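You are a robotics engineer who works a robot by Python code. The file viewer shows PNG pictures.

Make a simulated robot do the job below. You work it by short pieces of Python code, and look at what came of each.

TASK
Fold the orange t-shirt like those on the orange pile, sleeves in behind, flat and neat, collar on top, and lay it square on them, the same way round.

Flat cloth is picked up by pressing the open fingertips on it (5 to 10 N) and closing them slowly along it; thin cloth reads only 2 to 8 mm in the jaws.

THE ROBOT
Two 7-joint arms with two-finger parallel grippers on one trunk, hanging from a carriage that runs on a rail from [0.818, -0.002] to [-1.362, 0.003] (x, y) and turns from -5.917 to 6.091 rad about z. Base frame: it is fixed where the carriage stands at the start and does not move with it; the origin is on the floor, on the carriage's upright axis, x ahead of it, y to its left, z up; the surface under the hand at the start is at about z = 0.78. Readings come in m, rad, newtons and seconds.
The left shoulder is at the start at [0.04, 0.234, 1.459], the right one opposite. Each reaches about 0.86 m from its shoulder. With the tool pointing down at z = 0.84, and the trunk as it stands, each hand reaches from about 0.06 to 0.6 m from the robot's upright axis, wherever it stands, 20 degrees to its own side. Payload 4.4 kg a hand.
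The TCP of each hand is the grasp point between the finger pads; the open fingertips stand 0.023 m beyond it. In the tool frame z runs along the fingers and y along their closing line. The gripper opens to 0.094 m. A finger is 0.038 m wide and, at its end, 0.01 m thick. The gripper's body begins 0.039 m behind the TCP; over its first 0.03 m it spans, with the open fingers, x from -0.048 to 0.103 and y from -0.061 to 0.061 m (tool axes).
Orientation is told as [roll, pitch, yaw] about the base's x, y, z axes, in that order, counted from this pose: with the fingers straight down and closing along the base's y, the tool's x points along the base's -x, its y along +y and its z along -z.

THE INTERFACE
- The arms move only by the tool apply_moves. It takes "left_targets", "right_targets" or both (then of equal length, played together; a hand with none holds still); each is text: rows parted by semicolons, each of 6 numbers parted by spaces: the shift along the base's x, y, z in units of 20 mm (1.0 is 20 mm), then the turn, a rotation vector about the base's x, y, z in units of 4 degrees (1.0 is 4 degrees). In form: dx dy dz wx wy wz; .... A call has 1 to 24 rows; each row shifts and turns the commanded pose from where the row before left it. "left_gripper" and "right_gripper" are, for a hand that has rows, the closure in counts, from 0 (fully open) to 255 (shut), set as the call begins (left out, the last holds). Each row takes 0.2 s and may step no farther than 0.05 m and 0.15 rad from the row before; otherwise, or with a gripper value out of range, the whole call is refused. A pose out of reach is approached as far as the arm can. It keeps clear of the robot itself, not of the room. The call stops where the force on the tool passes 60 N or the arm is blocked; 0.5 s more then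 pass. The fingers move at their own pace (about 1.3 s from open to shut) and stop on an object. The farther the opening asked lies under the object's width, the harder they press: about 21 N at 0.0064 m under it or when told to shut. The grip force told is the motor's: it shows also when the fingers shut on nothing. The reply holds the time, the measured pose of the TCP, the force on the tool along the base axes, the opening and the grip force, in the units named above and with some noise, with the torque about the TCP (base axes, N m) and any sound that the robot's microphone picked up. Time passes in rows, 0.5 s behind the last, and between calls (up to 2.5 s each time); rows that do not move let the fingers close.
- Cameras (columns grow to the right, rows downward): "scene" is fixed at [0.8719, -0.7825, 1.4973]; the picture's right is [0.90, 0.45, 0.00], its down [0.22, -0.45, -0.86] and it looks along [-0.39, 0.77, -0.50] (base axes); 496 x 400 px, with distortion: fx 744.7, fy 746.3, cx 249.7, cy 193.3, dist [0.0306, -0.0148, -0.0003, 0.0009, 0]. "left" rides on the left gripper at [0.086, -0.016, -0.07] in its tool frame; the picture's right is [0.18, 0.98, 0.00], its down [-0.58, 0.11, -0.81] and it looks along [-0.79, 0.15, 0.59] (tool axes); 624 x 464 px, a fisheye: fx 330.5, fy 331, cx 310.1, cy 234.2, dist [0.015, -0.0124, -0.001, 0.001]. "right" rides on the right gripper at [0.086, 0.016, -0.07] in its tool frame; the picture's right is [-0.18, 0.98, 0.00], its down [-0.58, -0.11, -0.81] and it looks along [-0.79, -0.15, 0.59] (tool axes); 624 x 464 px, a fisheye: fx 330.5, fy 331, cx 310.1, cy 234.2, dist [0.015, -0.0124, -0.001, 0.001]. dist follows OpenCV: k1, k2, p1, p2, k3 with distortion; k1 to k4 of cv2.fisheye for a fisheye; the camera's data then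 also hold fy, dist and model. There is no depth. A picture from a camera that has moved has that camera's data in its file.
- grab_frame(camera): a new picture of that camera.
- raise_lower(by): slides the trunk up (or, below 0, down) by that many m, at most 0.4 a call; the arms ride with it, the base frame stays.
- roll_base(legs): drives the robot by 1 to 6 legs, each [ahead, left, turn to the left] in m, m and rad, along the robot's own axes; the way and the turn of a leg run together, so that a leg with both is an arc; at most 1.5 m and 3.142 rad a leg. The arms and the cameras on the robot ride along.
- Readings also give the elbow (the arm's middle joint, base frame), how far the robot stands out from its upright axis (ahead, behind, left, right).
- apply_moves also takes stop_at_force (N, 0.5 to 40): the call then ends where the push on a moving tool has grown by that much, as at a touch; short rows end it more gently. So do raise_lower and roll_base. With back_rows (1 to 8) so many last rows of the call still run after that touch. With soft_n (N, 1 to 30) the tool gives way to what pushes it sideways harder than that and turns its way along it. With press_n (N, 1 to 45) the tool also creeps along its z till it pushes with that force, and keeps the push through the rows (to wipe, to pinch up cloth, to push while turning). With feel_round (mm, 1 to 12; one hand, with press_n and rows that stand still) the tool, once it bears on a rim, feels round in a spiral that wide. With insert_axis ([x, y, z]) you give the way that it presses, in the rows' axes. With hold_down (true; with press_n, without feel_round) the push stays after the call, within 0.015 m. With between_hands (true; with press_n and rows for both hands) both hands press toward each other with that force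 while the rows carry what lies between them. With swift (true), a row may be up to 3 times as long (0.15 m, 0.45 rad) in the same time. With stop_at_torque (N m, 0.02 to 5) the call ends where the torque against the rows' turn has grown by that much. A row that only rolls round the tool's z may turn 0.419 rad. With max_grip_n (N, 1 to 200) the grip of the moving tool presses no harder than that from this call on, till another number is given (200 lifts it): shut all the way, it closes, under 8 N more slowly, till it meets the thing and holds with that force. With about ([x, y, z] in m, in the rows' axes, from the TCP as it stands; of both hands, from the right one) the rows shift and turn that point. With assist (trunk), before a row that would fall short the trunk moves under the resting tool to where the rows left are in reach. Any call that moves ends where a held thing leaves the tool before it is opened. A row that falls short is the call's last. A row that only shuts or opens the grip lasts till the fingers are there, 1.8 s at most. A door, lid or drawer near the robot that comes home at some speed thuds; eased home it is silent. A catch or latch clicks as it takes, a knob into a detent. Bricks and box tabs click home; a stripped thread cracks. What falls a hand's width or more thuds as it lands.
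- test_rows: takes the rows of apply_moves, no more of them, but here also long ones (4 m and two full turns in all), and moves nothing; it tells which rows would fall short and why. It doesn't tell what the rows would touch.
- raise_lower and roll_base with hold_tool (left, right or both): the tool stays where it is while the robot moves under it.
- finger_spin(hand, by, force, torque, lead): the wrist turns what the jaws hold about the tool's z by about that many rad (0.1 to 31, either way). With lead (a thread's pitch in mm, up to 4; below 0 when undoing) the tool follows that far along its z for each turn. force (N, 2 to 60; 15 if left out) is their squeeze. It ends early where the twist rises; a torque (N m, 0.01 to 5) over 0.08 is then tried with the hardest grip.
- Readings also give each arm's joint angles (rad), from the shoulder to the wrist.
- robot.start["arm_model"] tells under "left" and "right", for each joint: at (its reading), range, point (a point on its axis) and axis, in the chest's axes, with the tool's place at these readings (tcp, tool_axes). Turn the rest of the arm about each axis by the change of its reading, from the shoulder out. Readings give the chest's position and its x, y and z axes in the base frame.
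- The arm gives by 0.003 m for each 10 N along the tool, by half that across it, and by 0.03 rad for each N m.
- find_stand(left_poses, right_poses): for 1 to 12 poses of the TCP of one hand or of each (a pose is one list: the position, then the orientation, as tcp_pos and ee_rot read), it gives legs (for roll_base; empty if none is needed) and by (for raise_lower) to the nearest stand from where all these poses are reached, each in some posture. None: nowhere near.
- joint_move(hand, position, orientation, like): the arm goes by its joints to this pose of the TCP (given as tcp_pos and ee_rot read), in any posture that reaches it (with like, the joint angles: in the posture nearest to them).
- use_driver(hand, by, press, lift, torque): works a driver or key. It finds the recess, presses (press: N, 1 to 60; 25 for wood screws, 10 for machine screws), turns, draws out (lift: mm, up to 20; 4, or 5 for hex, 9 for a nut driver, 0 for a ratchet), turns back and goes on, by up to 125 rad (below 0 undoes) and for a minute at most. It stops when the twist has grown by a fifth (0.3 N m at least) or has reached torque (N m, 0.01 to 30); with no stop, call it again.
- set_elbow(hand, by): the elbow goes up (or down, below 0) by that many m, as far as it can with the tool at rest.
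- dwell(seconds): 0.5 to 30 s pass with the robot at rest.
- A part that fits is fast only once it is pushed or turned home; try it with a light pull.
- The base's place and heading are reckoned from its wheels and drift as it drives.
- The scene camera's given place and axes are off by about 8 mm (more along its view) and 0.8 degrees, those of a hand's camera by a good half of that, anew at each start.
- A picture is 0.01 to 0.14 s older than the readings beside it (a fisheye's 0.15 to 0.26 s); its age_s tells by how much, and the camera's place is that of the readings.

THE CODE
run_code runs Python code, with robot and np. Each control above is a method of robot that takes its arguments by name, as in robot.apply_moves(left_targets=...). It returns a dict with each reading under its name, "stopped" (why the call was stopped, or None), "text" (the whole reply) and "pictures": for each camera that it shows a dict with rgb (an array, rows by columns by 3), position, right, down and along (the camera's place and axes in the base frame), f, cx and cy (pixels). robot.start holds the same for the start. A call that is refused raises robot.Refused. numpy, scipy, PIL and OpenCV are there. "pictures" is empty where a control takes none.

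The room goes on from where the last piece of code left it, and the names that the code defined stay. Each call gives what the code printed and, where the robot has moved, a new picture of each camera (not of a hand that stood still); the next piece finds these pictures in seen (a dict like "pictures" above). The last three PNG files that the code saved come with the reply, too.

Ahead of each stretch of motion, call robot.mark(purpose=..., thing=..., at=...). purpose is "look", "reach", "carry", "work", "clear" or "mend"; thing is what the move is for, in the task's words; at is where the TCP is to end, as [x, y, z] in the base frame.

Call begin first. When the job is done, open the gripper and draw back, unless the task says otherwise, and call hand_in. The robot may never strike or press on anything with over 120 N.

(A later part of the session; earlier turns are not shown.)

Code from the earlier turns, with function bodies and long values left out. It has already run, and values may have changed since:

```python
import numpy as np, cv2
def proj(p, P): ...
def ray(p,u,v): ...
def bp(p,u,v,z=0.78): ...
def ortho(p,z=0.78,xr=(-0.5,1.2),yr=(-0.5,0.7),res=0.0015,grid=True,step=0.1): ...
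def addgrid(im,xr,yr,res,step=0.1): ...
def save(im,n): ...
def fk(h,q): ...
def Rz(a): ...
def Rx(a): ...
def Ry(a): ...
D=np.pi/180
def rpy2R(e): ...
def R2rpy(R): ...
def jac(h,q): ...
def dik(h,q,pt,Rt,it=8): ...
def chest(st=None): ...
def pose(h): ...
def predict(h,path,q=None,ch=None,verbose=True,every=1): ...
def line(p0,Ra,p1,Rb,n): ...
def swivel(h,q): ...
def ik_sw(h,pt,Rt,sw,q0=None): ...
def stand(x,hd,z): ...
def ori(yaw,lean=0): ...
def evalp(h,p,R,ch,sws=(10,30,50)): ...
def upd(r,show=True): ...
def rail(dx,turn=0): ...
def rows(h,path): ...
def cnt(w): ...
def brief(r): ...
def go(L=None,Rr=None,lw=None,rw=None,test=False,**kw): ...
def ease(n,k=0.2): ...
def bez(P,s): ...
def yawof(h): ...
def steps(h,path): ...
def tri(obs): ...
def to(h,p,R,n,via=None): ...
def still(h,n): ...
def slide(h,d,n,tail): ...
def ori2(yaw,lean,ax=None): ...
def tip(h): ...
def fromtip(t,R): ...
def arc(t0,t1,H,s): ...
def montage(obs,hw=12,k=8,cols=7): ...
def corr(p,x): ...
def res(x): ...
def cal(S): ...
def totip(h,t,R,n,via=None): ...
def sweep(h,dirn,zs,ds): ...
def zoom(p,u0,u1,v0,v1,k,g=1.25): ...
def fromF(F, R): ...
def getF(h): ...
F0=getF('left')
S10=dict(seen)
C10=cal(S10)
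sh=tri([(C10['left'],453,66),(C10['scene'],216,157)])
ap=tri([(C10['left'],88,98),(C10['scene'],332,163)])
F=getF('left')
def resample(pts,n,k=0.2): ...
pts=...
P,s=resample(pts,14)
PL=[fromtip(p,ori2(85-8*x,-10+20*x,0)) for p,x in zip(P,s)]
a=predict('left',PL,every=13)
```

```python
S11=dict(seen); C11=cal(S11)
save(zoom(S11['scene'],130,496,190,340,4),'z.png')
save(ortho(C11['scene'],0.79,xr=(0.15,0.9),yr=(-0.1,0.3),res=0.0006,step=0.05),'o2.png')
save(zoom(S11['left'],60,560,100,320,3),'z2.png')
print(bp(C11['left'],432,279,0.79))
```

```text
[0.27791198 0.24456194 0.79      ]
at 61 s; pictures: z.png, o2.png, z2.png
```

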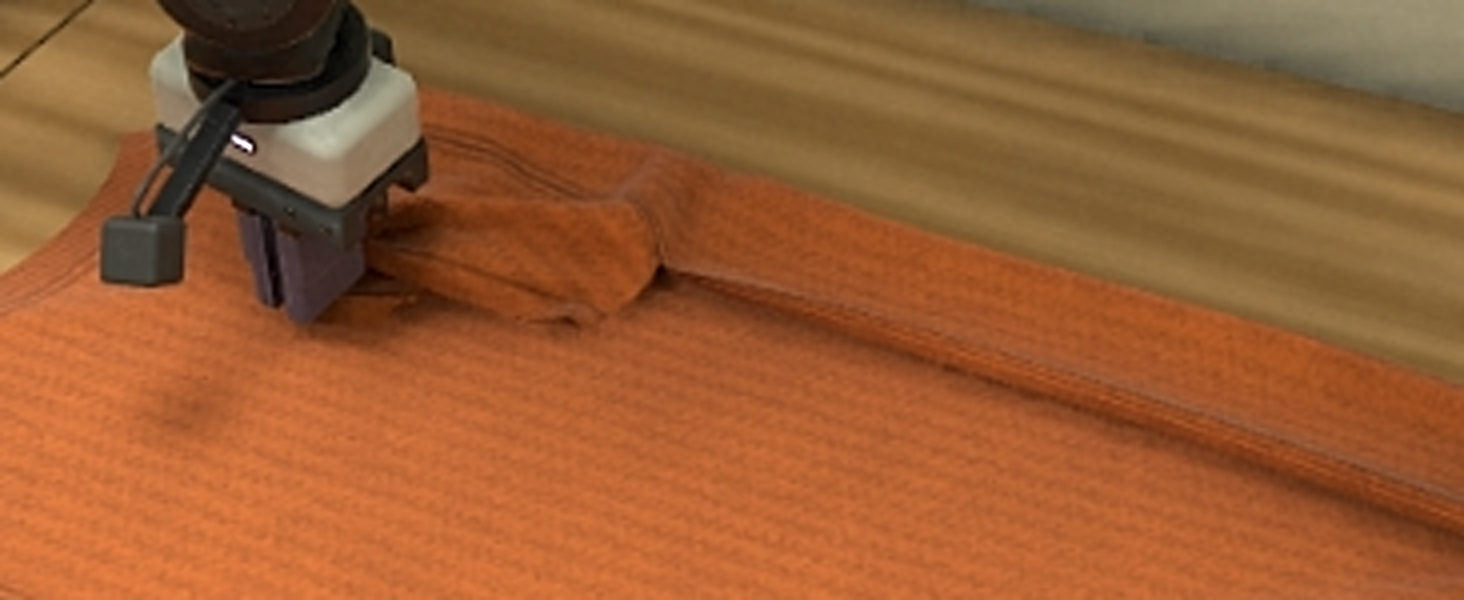

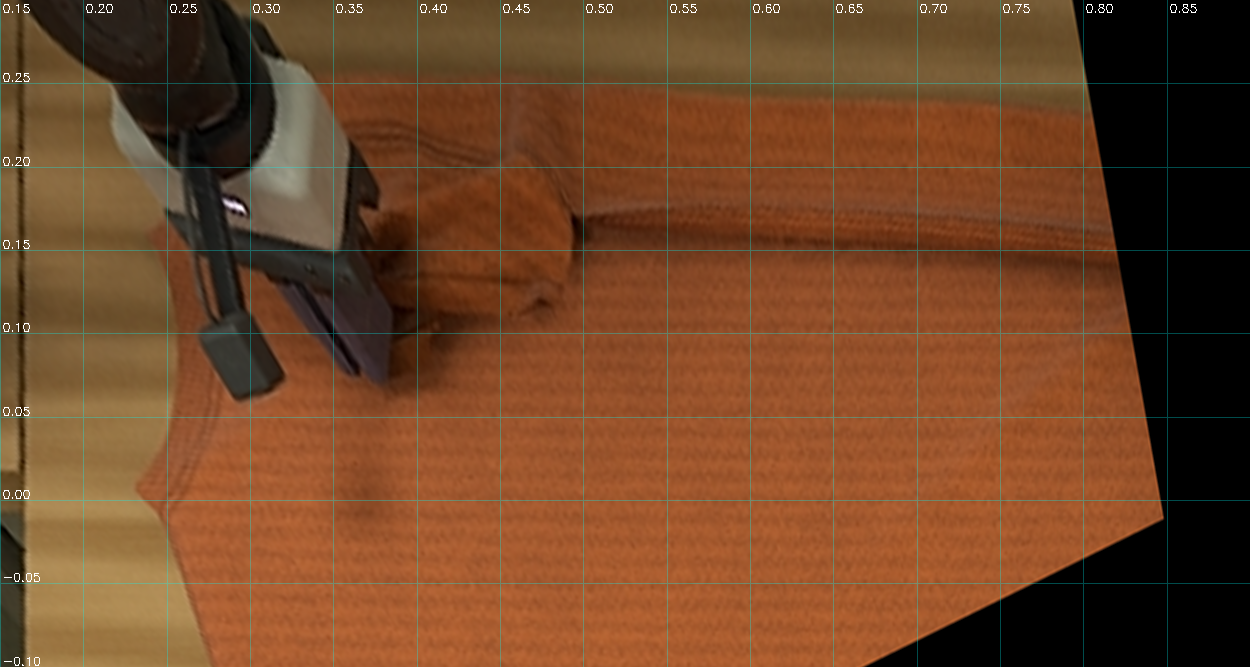

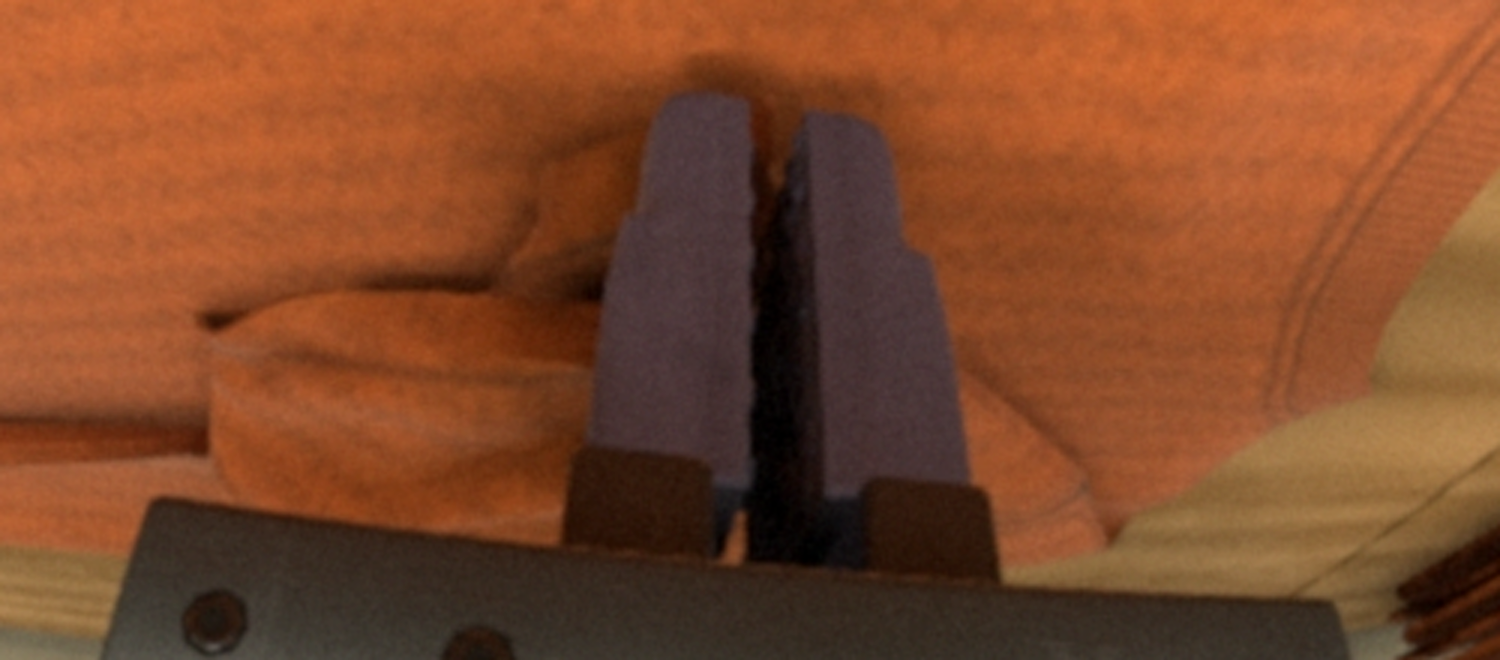

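```python
PL=totip('left',[0.392,0.048,0.796],ori2(77,10,0),5)
robot.mark(purpose='work',thing='orange t-shirt: fold far sleeve in',at=list(PL[-1][0].round(3)))
r=go(PL)
def look():
    S={k:robot.grab_frame(camera=k)['pictures'][k] for k in ('scene','left','right')}; return S,cal(S)
S12,C12=look()
save(zoom(S12['scene'],130,496,190,340,4),'z.png')
save(ortho(C12['scene'],0.793,xr=(0.15,0.9),yr=(-0.1,0.3),res=0.0006,step=0.05),'o2.png')
```

```text
t 62.8 stopped None
left [0.3919, 0.0443, 0.8191] rot [  2.1 -10.   76.7] F [2.6, 0.5, 0.3] w 0.005 gf 19.9 elb [0.117, -0.054, 1.143] q [-0.625, 0.169, -0.801, 1.67, -0.559, -1.086, 1.138]
right [0.8877, 0.1925, 0.808] rot [ -0.1  -0.1 179.8] F [0.2, 0.3, 5.4] w 0.0196 gf 0.1 elb [0.877, -0.081, 1.15] q [0.058, 0.646, -0.641, 1.346, 0.632, -1.065, -1.541]
  > left joints allow a turn about the tool's z of: [5.585, -1.222]
at 63 s; pictures: scene, left, z.png, o2.png
```

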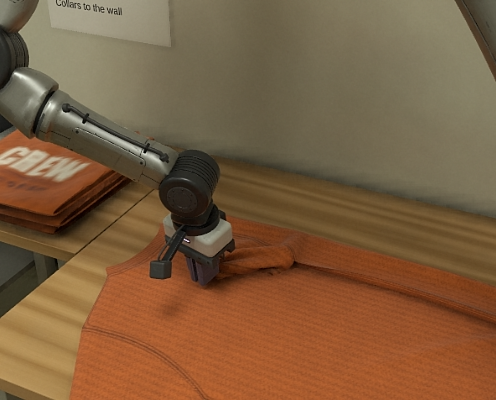

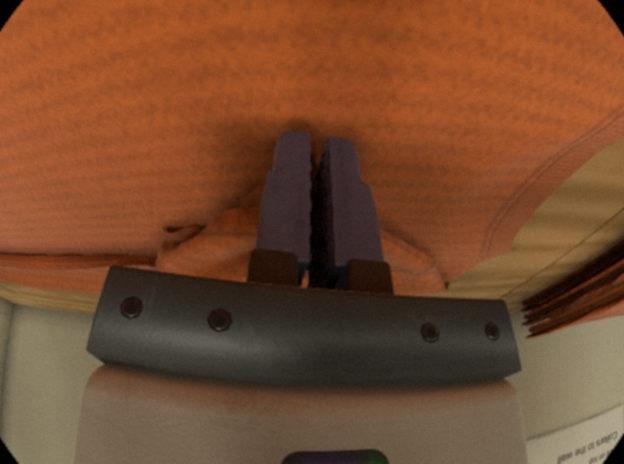

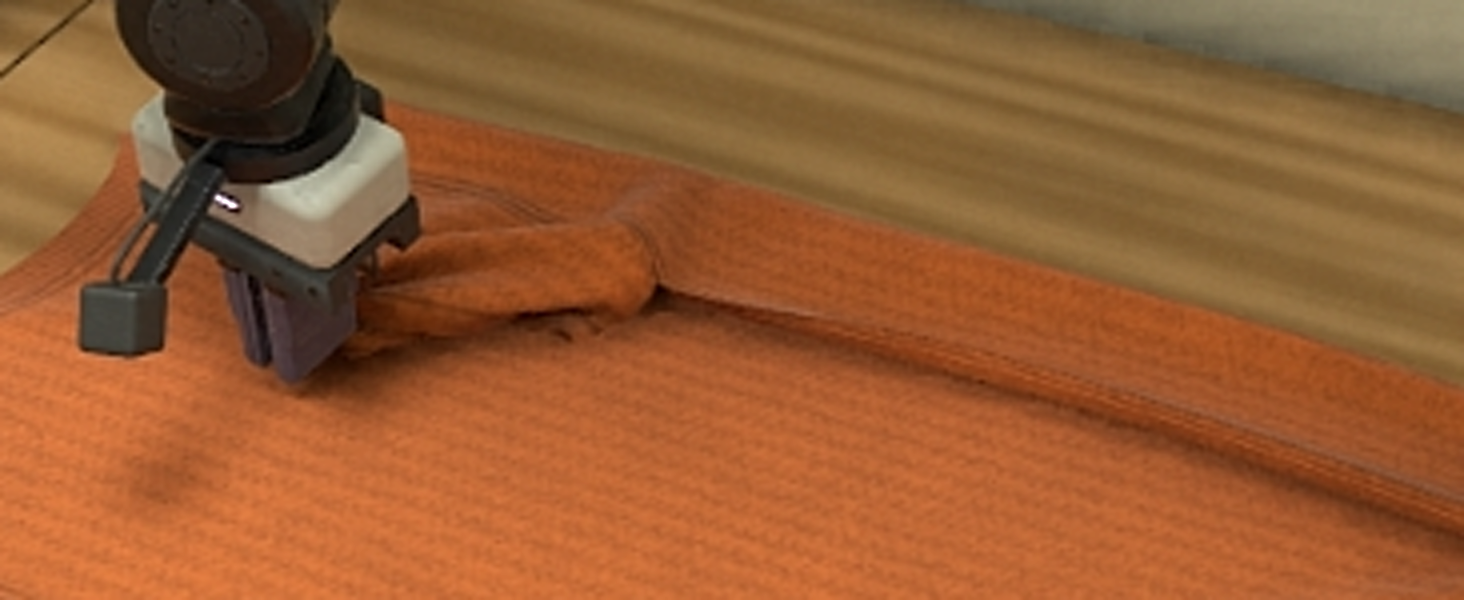

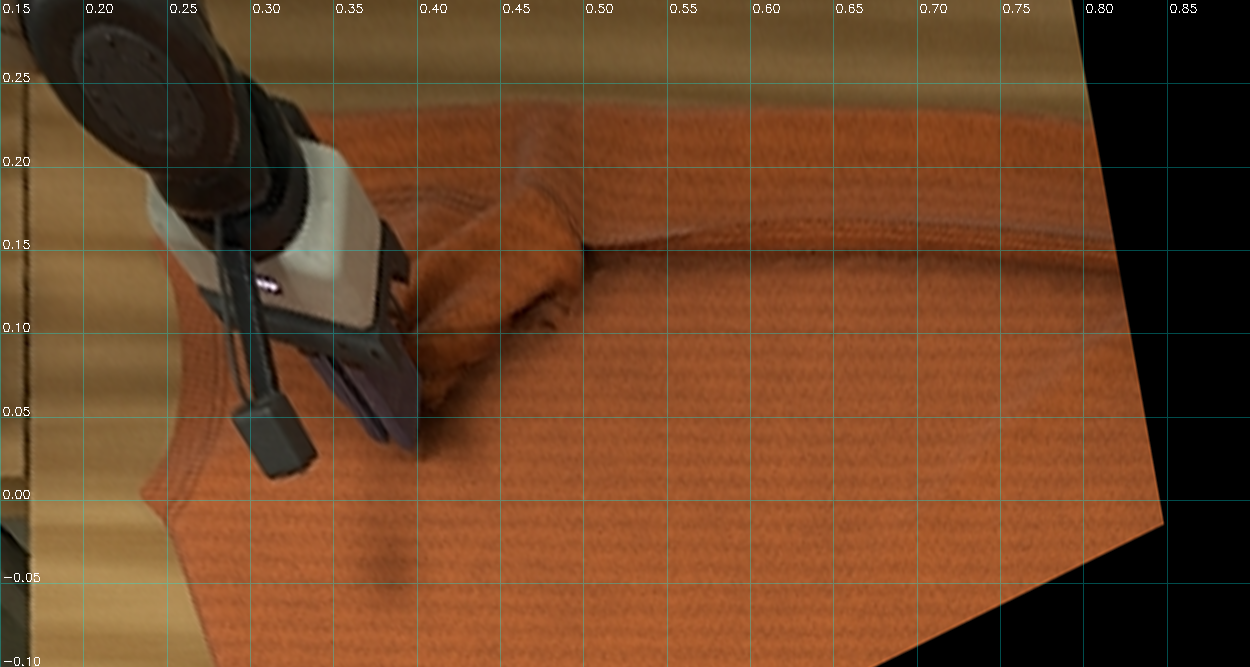

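```python
p,R=pose('right'); piv=p+R@np.array([0,-(0.01+0.008),0.023]); piv[2]-=0.0008; print(piv)
def pv(w,lean):
    R=ori2(180,lean,0); return (piv-R@np.array([0,-(w/2+0.008),0.023]),R)
robot.mark(purpose='clear',thing='orange t-shirt: far sleeve',at=[0.39,0.03,0.83])
r=go(still('left',3),[pv(0.02,-5),pv(0.02,-10),pv(0.02,-13)],lw=0.07)
robot.mark(purpose='mend',thing='orange t-shirt: curled edge of far side',at=[0.888,0.16,0.82])
ws=np.linspace(0.02,0.094,6)[1:]
PR=[pv(w,-13-3*(i+1)/5) for i,w in enumerate(ws)]+[pv(0.094,-16)]
PL=totip('left',[0.385,-0.03,0.90],ori2(80,0,0),6,via=[[0.392,0.045,0.86]])
predict('right',PR,every=9)
r=go(PL,PR,rw=0.094)
```

```text
[0.88771891 0.21054601 0.78423609]
t 64.1 stopped None
left [0.392, 0.0449, 0.8186] rot [  2.1 -10.   76.8] F [2.7, -0.5, 0.2] w 0.0704 gf 0.1 elb [0.117, -0.054, 1.143] q [-0.623, 0.169, -0.799, 1.669, -0.559, -1.084, 1.138]
right [0.888, 0.1981, 0.8109] rot [ 13.    0.1 180. ] F [-1.1, 0.2, 2.7] w 0.0196 gf 0.1 elb [0.873, -0.041, 1.145] q [0.173, 0.593, -0.7, 1.241, 0.653, -1.302, -1.555]
  > left joints allow a turn about the tool's z of: [5.585, -1.222]
  > right joints allow a turn about the tool's z of: [5.411, -1.571]
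r 0 [0.888 0.191 0.813] elb [ 0.875 -0.046  1.147] wr [0.888 0.229 0.97 ] q [ 0.16  0.6  -0.7   1.26  0.66 -1.31 -1.55] err 0.000
r 5 [0.888 0.164 0.822] elb [ 0.884 -0.067  1.153] wr [0.888 0.209 0.977] q [ 0.11  0.65 -0.69  1.34  0.67 -1.36 -1.52] err 0.000
t 65.7 stopped None
left [0.3848, -0.0311, 0.9232] rot [ 0.2  0.1 79.7] F [0.8, 1.4, 0.4] w 0.0704 gf 0.0 elb [0.087, -0.109, 1.194] q [-0.838, 0.197, -0.864, 2.002, -0.52, -1.316, 1.082]
right [0.8875, 0.1632, 0.8216] rot [  15.9    0.1 -180. ] F [0.0, 0.2, 4.7] w 0.0932 gf 0.0 elb [0.884, -0.067, 1.154] q [0.11, 0.656, -0.696, 1.344, 0.668, -1.354, -1.518]
  > left joints allow a turn about the tool's z of: [5.76, -1.396]
  > right joints allow a turn about the tool's z of: [5.411, -1.745]
at 66 s; pictures: scene, right, left
```

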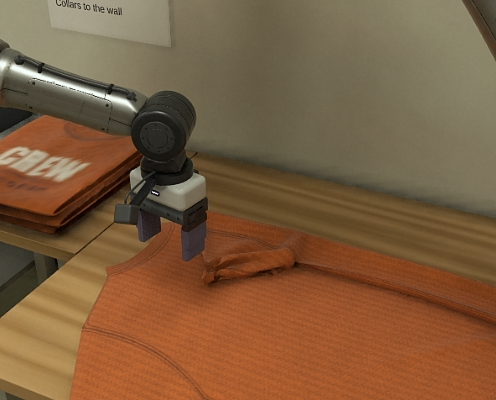

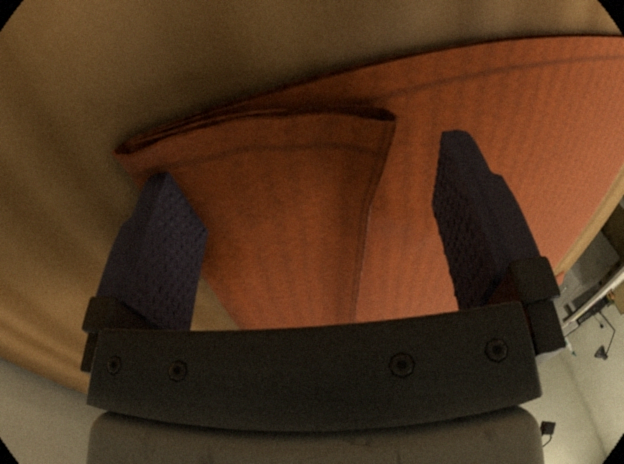

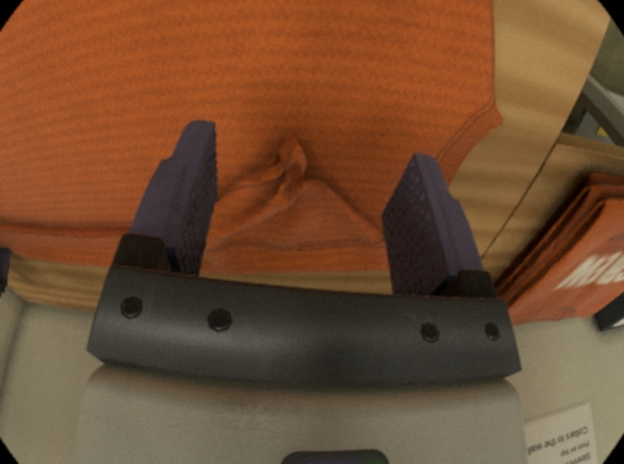

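```python
S13=dict(seen); C13=cal(S13)
save(np.vstack([zoom(S13['scene'],180,320,205,300,10)]),'z.png')
save(zoom(S13['left'],190,400,110,280,6)[::-1,::-1].copy(),'z2.png')
save(np.hstack([ortho(C13['scene'],0.793,xr=(0.2,0.85),yr=(-0.05,0.3),res=0.0007,step=0.05),ortho(C13['left'],0.793,xr=(0.2,0.6),yr=(-0.05,0.3),res=0.0007,step=0.05)]),'o2.png')
```

```text
at 66 s; pictures: z.png, z2.png, o2.png
```

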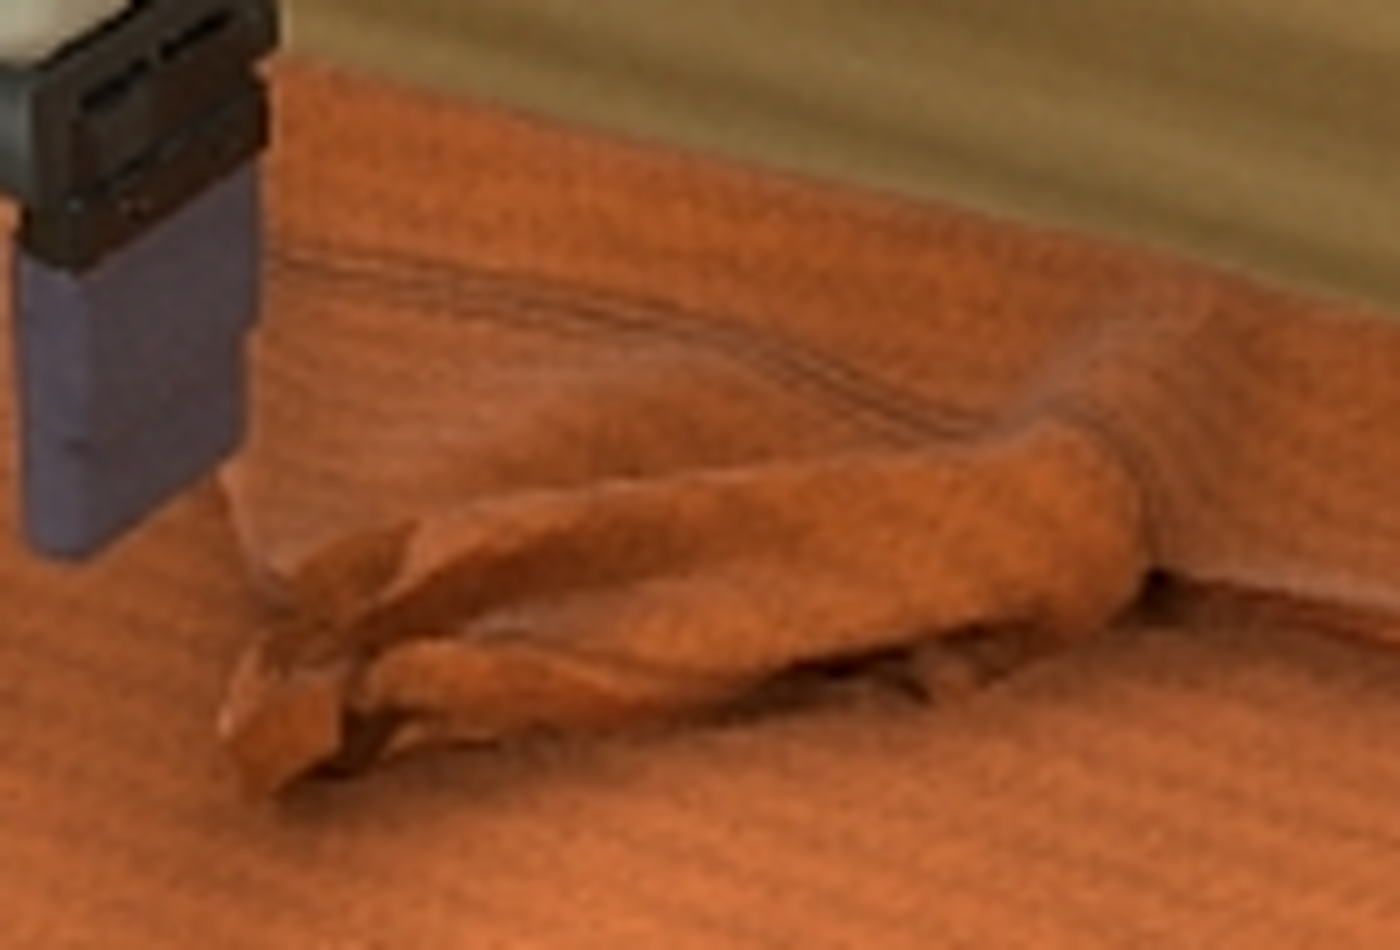

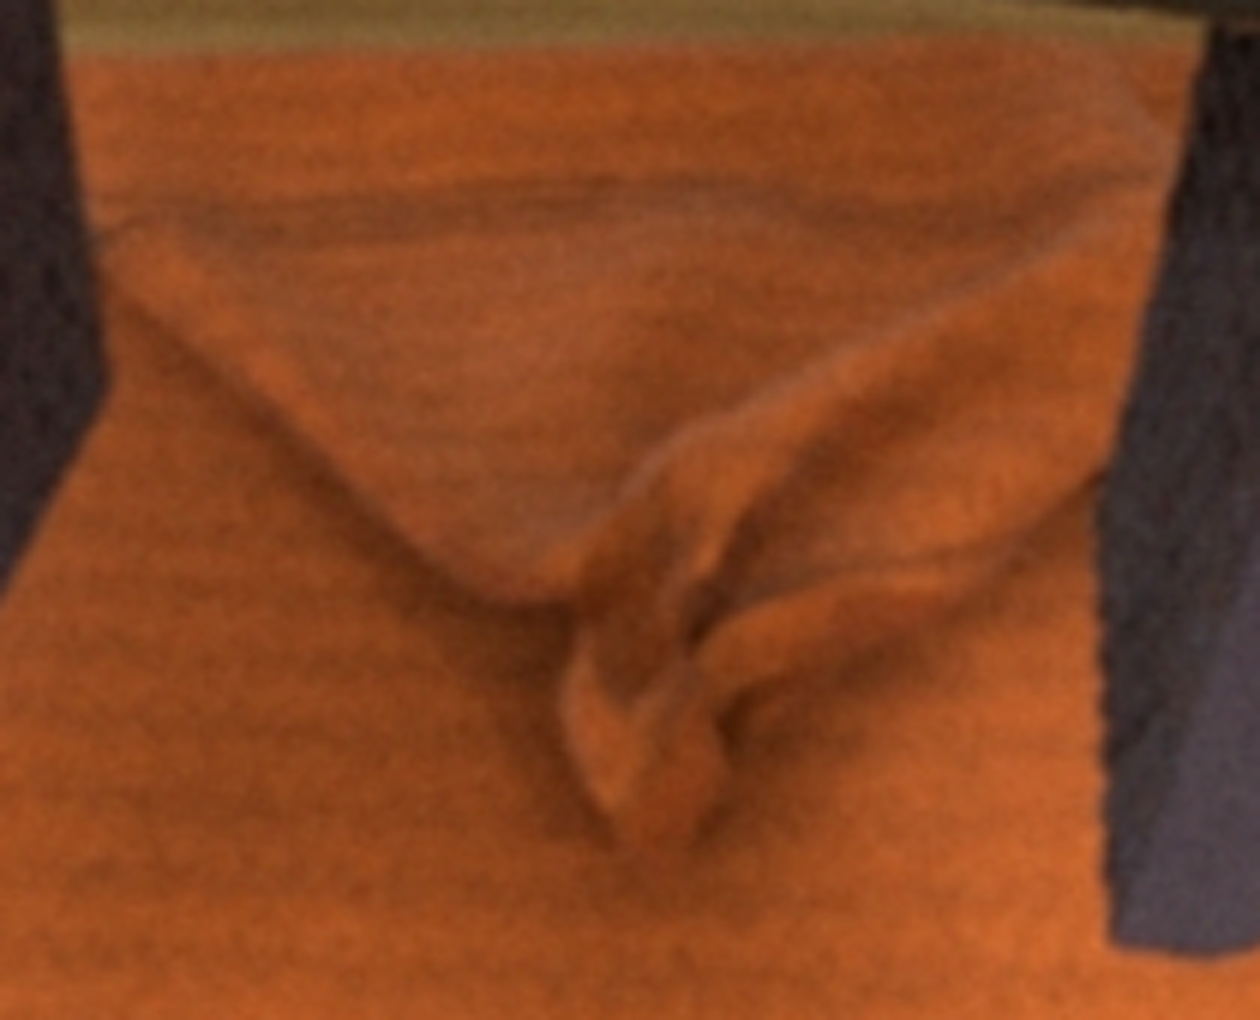

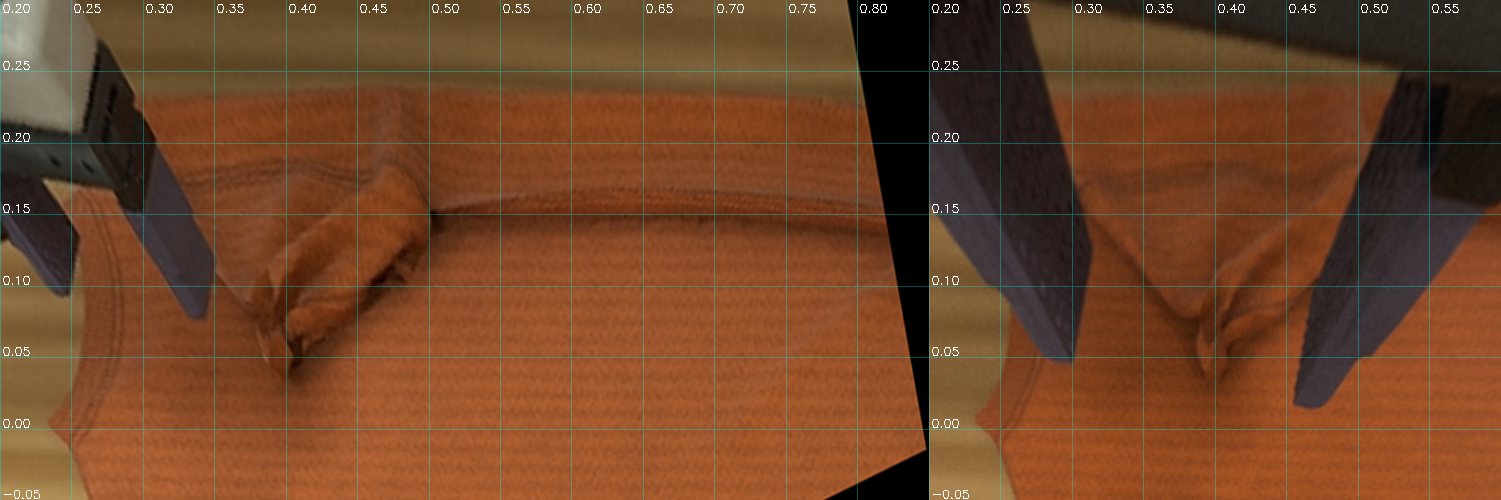

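```python
PL=totip('left',[0.492,0.09,0.835],ori(128),8,via=[[0.46,0.03,0.89]])
print(steps('left',PL)); a=predict('left',PL,every=13)
robot.mark(purpose='mend',thing='orange t-shirt: lower corner of far sleeve',at=list(PL[-1][0].round(3)))
r=go(PL,lw=0.05)
S14,C14=look()
save(zoom(S14['left'],140,500,60,300,4)[::-1,::-1].copy(),'z2.png')
```

```text
(np.float64(0.027), np.float64(0.122))
l 0 [ 0.395 -0.023  0.922] elb [ 0.099 -0.112  1.19 ] wr [ 0.395 -0.023  1.084] q [-0.83  0.16 -0.84  1.99 -0.51 -1.33  1.1 ] err 0.000
l 7 [0.492 0.09  0.858] elb [ 0.252 -0.091  1.147] wr [0.492 0.09  1.02 ] q [-0.62 -0.22 -0.53  1.69 -0.49 -1.25  1.54] err 0.000
t 67.8 stopped None
left [0.4924, 0.0917, 0.8577] rot [  0.    0.3 128. ] F [1.2, -1.3, 1.3] w 0.0504 gf 0.2 elb [0.228, -0.066, 1.131] q [-0.552, -0.129, -0.634, 1.688, -0.421, -1.311, 1.651]
right [0.8877, 0.1634, 0.8214] rot [  15.8    0.  -179.9] F [-1.1, 0.0, 5.3] w 0.0932 gf 0.1 elb [0.884, -0.068, 1.154] q [0.11, 0.656, -0.696, 1.342, 0.67, -1.351, -1.52]
  > left joints allow a turn about the tool's z of: [6.283, 0.0]
at 68 s; pictures: scene, left, z2.png
```

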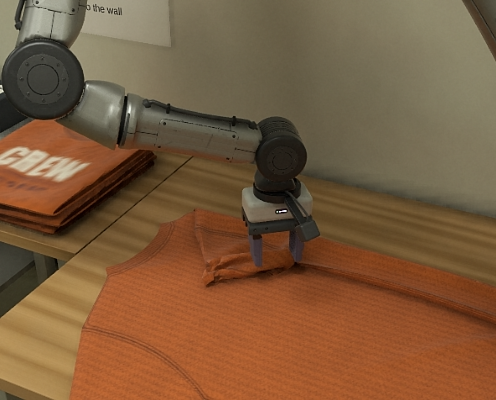

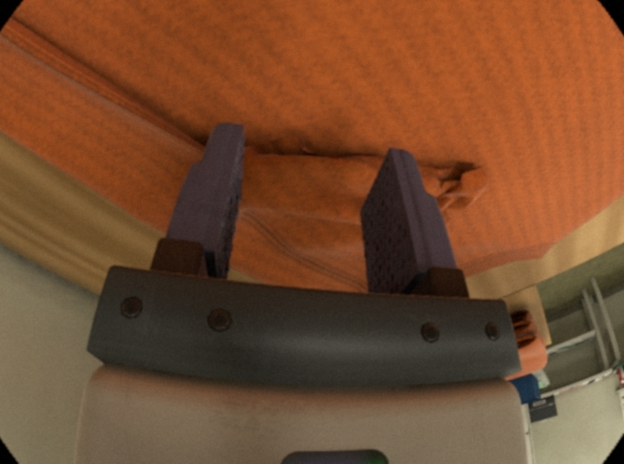

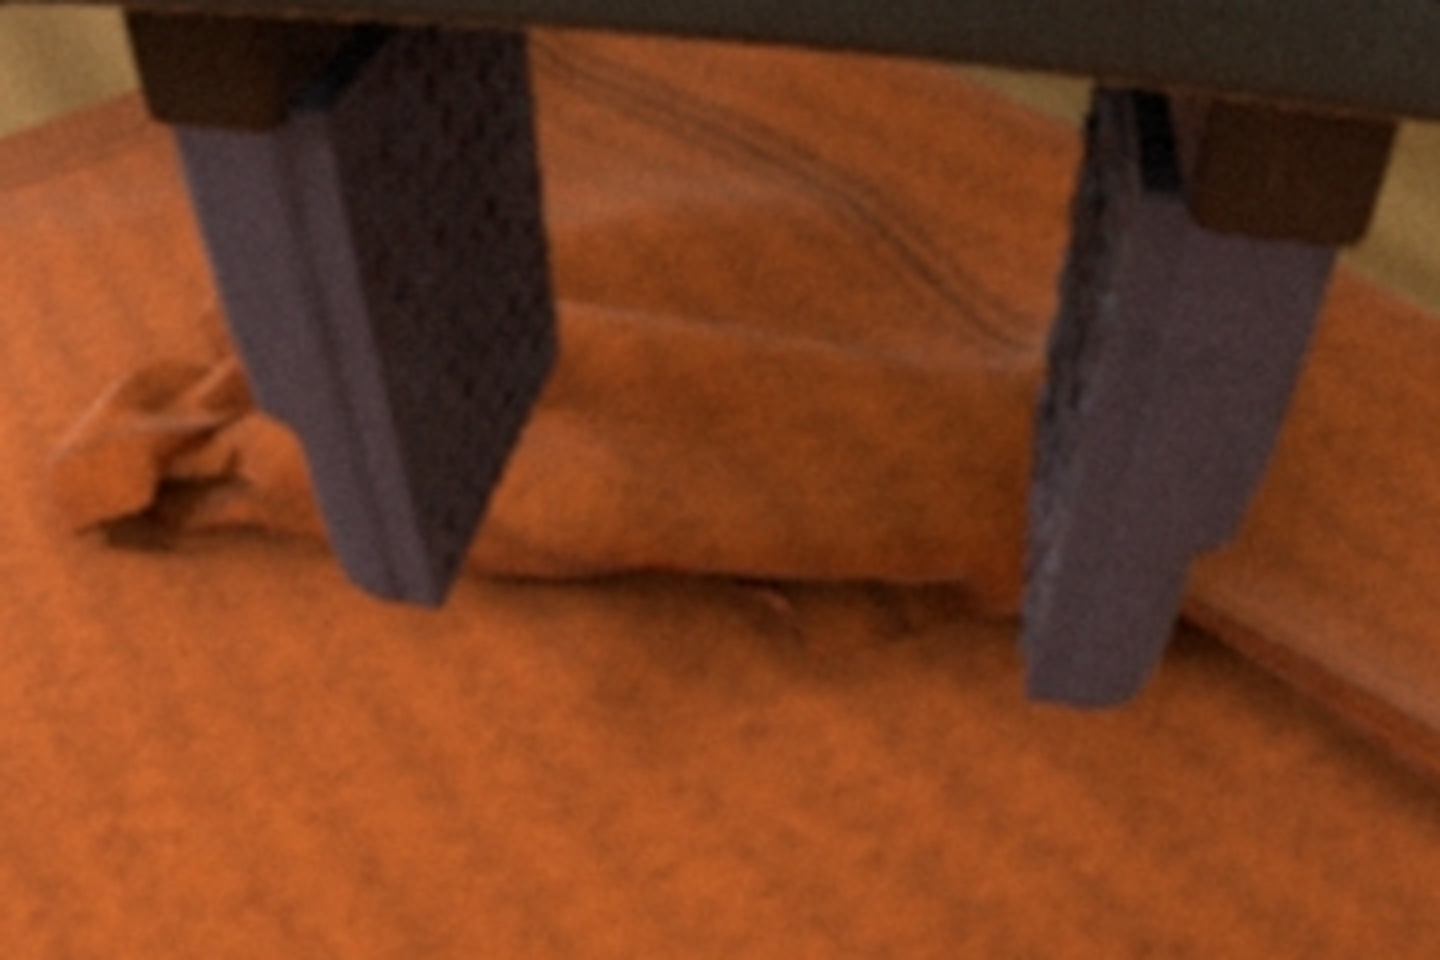

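```python
print(tri([(C14['left'],300,143),(C13['scene'],273,275)]))
print('crest',tri([(C14['left'],243,210),(C13['scene'],285,247.5)]))
print('bunch top',tri([(C13['left'],299,162),(C14['left'],474,187),(C13['scene'],203.5,272)]))
print('bunch end',tri([(C13['left'],291,138),(C14['left'],481,167),(C13['scene'],207,285)]))
print('shoulder corner',bp(C14['scene'],194.5,209.5,0.792))
kw=dict(xr=(0.36,0.56),yr=(0.0,0.2),res=0.0003,step=0.02)
a=np.hstack([ortho(C14['left'],0.788,**kw),ortho(C13['scene'],0.788,**kw)])
save(np.clip((a.astype(float)-20)*1.6,0,255).astype(np.uint8),'o1.png')
```

```text
(array([0.4798, 0.1106, 0.7878]), [array([-1.7, -2.4]), array([-0.8, -0.6])])
crest (array([0.4887, 0.1382, 0.8258]), [array([-0.4, -1.1]), array([-0.2, -0.3])])
bunch top (array([0.3923, 0.0474, 0.8028]), [array([-0.1, -2.8]), array([0.5, 8. ]), array([1.4, 1.6])])
bunch end (array([0.3996, 0.0366, 0.7907]), [array([-1.5,  0.4]), array([-1.2, -0.6]), array([-1.1, -0.2])])
shoulder corner [0.2725539 0.2239649 0.792    ]
at 68 s; pictures: o1.png
```

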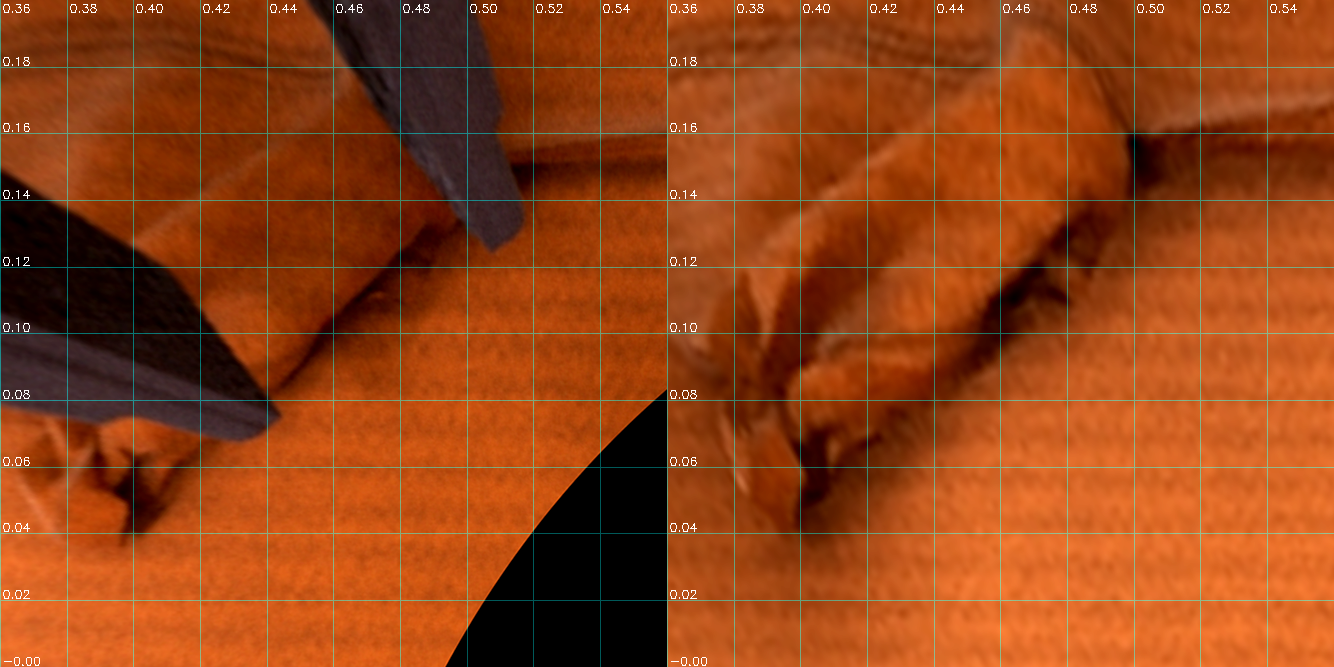

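```python
PL=totip('left',[0.482,0.108,0.7872],ori(126),6,via=[[0.497,0.088,0.795],[0.494,0.092,0.786]])
go(PL+[fromtip([0.535,0.075,0.80],ori(126))],test=True)
robot.mark(purpose='mend',thing='orange t-shirt: lower corner of far sleeve',at=list(PL[-1][0].round(3)))
r=go(PL,lw=0.04)
r=go(still('left',5),lw=0,max_grip_n=5)
```

```text
every row is in reach
t 69.3 stopped None
left [0.482, 0.1071, 0.8105] rot [ -0.1  -0.3 126.3] F [0.6, -0.4, 1.6] w 0.0404 gf 0.0 elb [0.229, -0.041, 1.118] q [-0.483, -0.112, -0.592, 1.531, -0.38, -1.196, 1.637]
right [0.8876, 0.1635, 0.8214] rot [  15.8    0.  -179.9] F [-1.3, -0.7, 4.9] w 0.0932 gf 0.1 elb [0.884, -0.068, 1.154] q [0.11, 0.656, -0.696, 1.342, 0.67, -1.349, -1.52]
  > left joints allow a turn about the tool's z of: [6.283, -0.175]
t 73.0 stopped None
left [0.4817, 0.1073, 0.8107] rot [ -0.2  -0.2 126.3] F [-0.6, -0.8, 1.0] w 0.0028 gf 5.1 elb [0.229, -0.042, 1.119] q [-0.483, -0.112, -0.59, 1.532, -0.379, -1.196, 1.635]
right [0.8877, 0.1635, 0.8214] rot [  15.8    0.  -179.9] F [-1.6, -0.6, 4.9] w 0.0932 gf 0.0 elb [0.884, -0.068, 1.154] q [0.11, 0.656, -0.696, 1.342, 0.67, -1.351, -1.52]
  > left joints allow a turn about the tool's z of: [6.283, -0.175]
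at 73 s; pictures: scene, left
```

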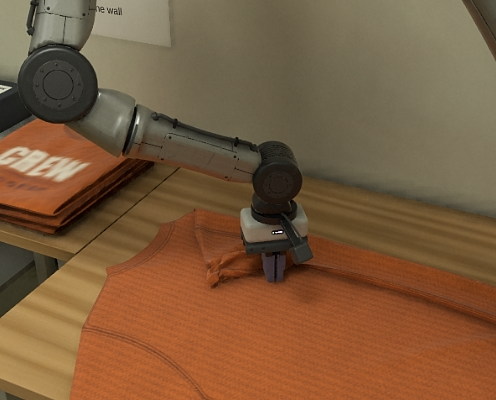

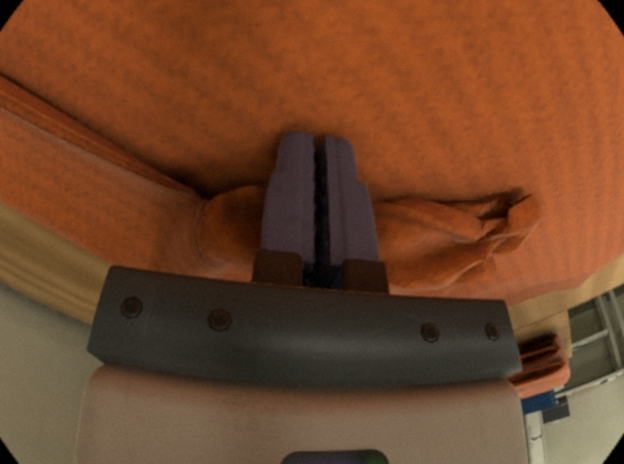

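```python
PL=totip('left',[0.533,0.074,0.792],ori(122),7,via=[[0.50,0.092,0.805]])
robot.mark(purpose='mend',thing='orange t-shirt: lower corner of far sleeve',at=list(PL[-1][0].round(3)))
r=go(PL)
S15,C15=look()
save(zoom(S15['scene'],150,496,190,340,4),'z.png')
save(ortho(C15['scene'],0.793,xr=(0.15,0.9),yr=(-0.1,0.3),res=0.0006,step=0.05),'o2.png')
```

```text
t 74.8 stopped None
left [0.5333, 0.0744, 0.8151] rot [  0.2   0.  121.9] F [-1.4, 2.2, 0.5] w 0.0028 gf 4.9 elb [0.253, -0.024, 1.112] q [-0.407, -0.145, -0.761, 1.417, -0.4, -1.236, 1.749]
right [0.8877, 0.1635, 0.8213] rot [  15.8    0.  -179.9] F [-1.6, -0.6, 5.9] w 0.0932 gf 0.0 elb [0.884, -0.068, 1.154] q [0.11, 0.656, -0.696, 1.34, 0.67, -1.349, -1.522]
  > left joints allow a turn about the tool's z of: [6.283, 0.0]
at 75 s; pictures: scene, left, z.png, o2.png
```

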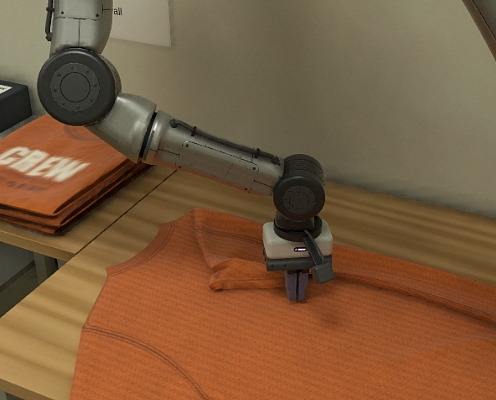

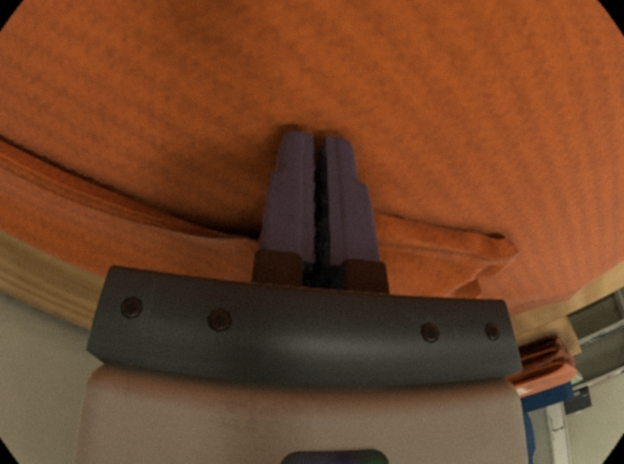

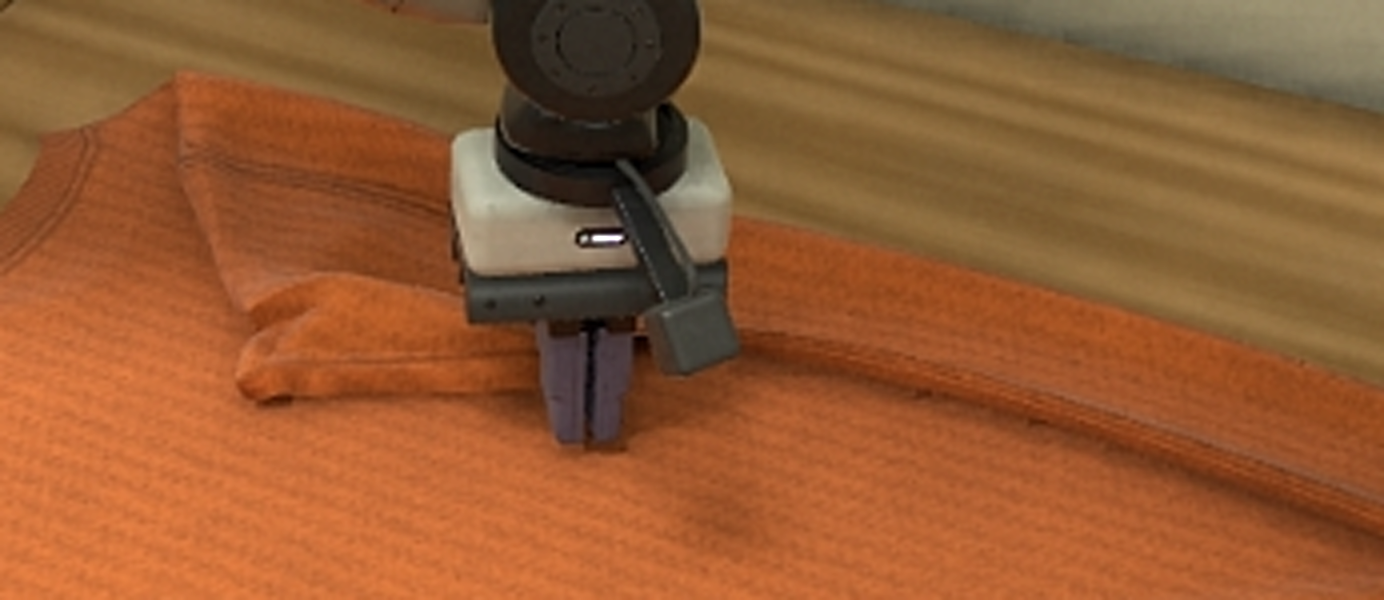

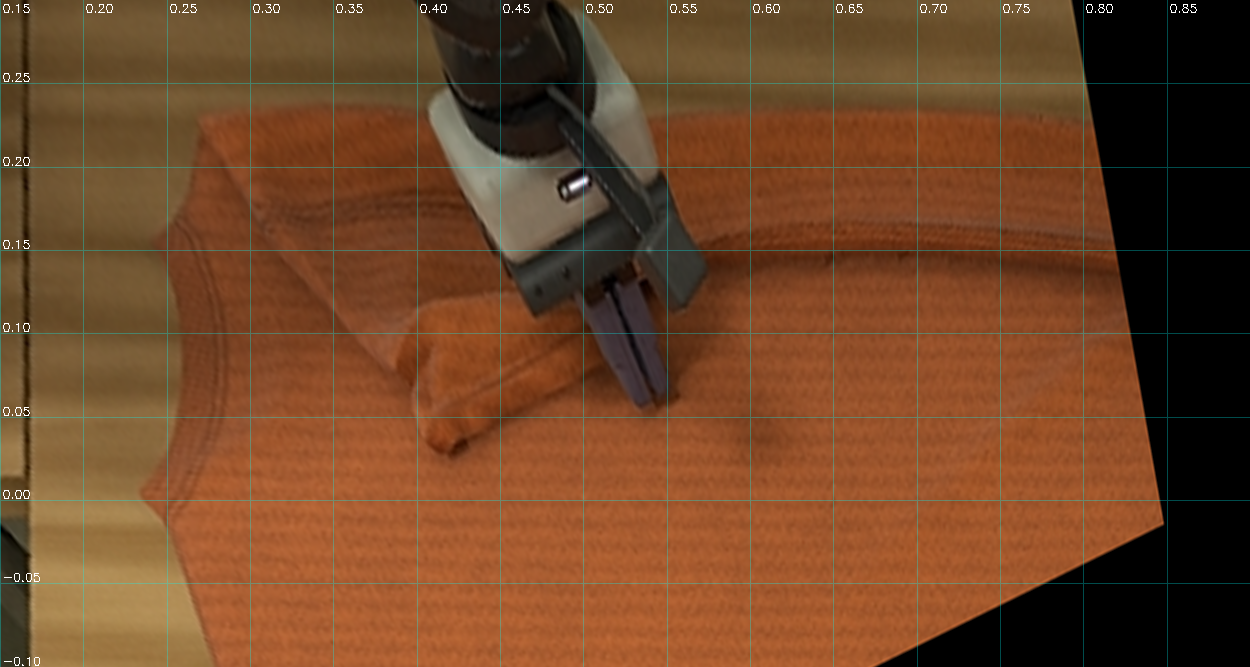

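```python
r=go(totip('left',[0.534,0.062,0.790],ori(120),3))
robot.mark(purpose='clear',thing='orange t-shirt: far sleeve',at=[0.42,0.0,0.87])
P=still('left',3)+totip('left',[0.42,0.0,0.85],ori(85),8,via=[[0.54,0.045,0.85],[0.47,0.01,0.86]])
r=go(P,lw=0.05)
S16,C16=look()
save(zoom(S16['scene'],150,496,190,340,4),'z.png')
save(zoom(S16['left'],60,500,60,300,3)[::-1,::-1].copy(),'z2.png')
```

```text
t 75.9 stopped None
left [0.5333, 0.0614, 0.8125] rot [  0.2   0.  120. ] F [-1.5, 1.3, -0.5] w 0.0028 gf 5.4 elb [0.252, -0.028, 1.1141] q [-0.417, -0.145, -0.78, 1.401, -0.414, -1.222, 1.742]
right [0.8876, 0.1635, 0.8214] rot [  15.8    0.  -179.9] F [-1.2, -0.6, 5.8] w 0.0932 gf 0.0 elb [0.884, -0.068, 1.154] q [0.11, 0.656, -0.696, 1.34, 0.67, -1.349, -1.522]
  > left joints allow a turn about the tool's z of: [6.283, 0.0]
t 79.4 stopped None
left [0.4201, 0.0005, 0.8729] rot [-0.5 -0.1 85. ] F [0.4, 0.4, 0.2] w 0.0498 gf 0.1 elb [0.11, -0.035, 1.136] q [-0.567, 0.216, -1.0, 1.82, -0.37, -1.337, 1.332]
right [0.8877, 0.1635, 0.8214] rot [  15.8    0.  -179.9] F [-2.1, -1.1, 4.4] w 0.0932 gf 0.0 elb [0.884, -0.067, 1.154] q [0.11, 0.654, -0.696, 1.34, 0.67, -1.349, -1.522]
  > left joints allow a turn about the tool's z of: [5.76, -1.571]
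at 79 s; pictures: scene, left, z.png, z2.png
```

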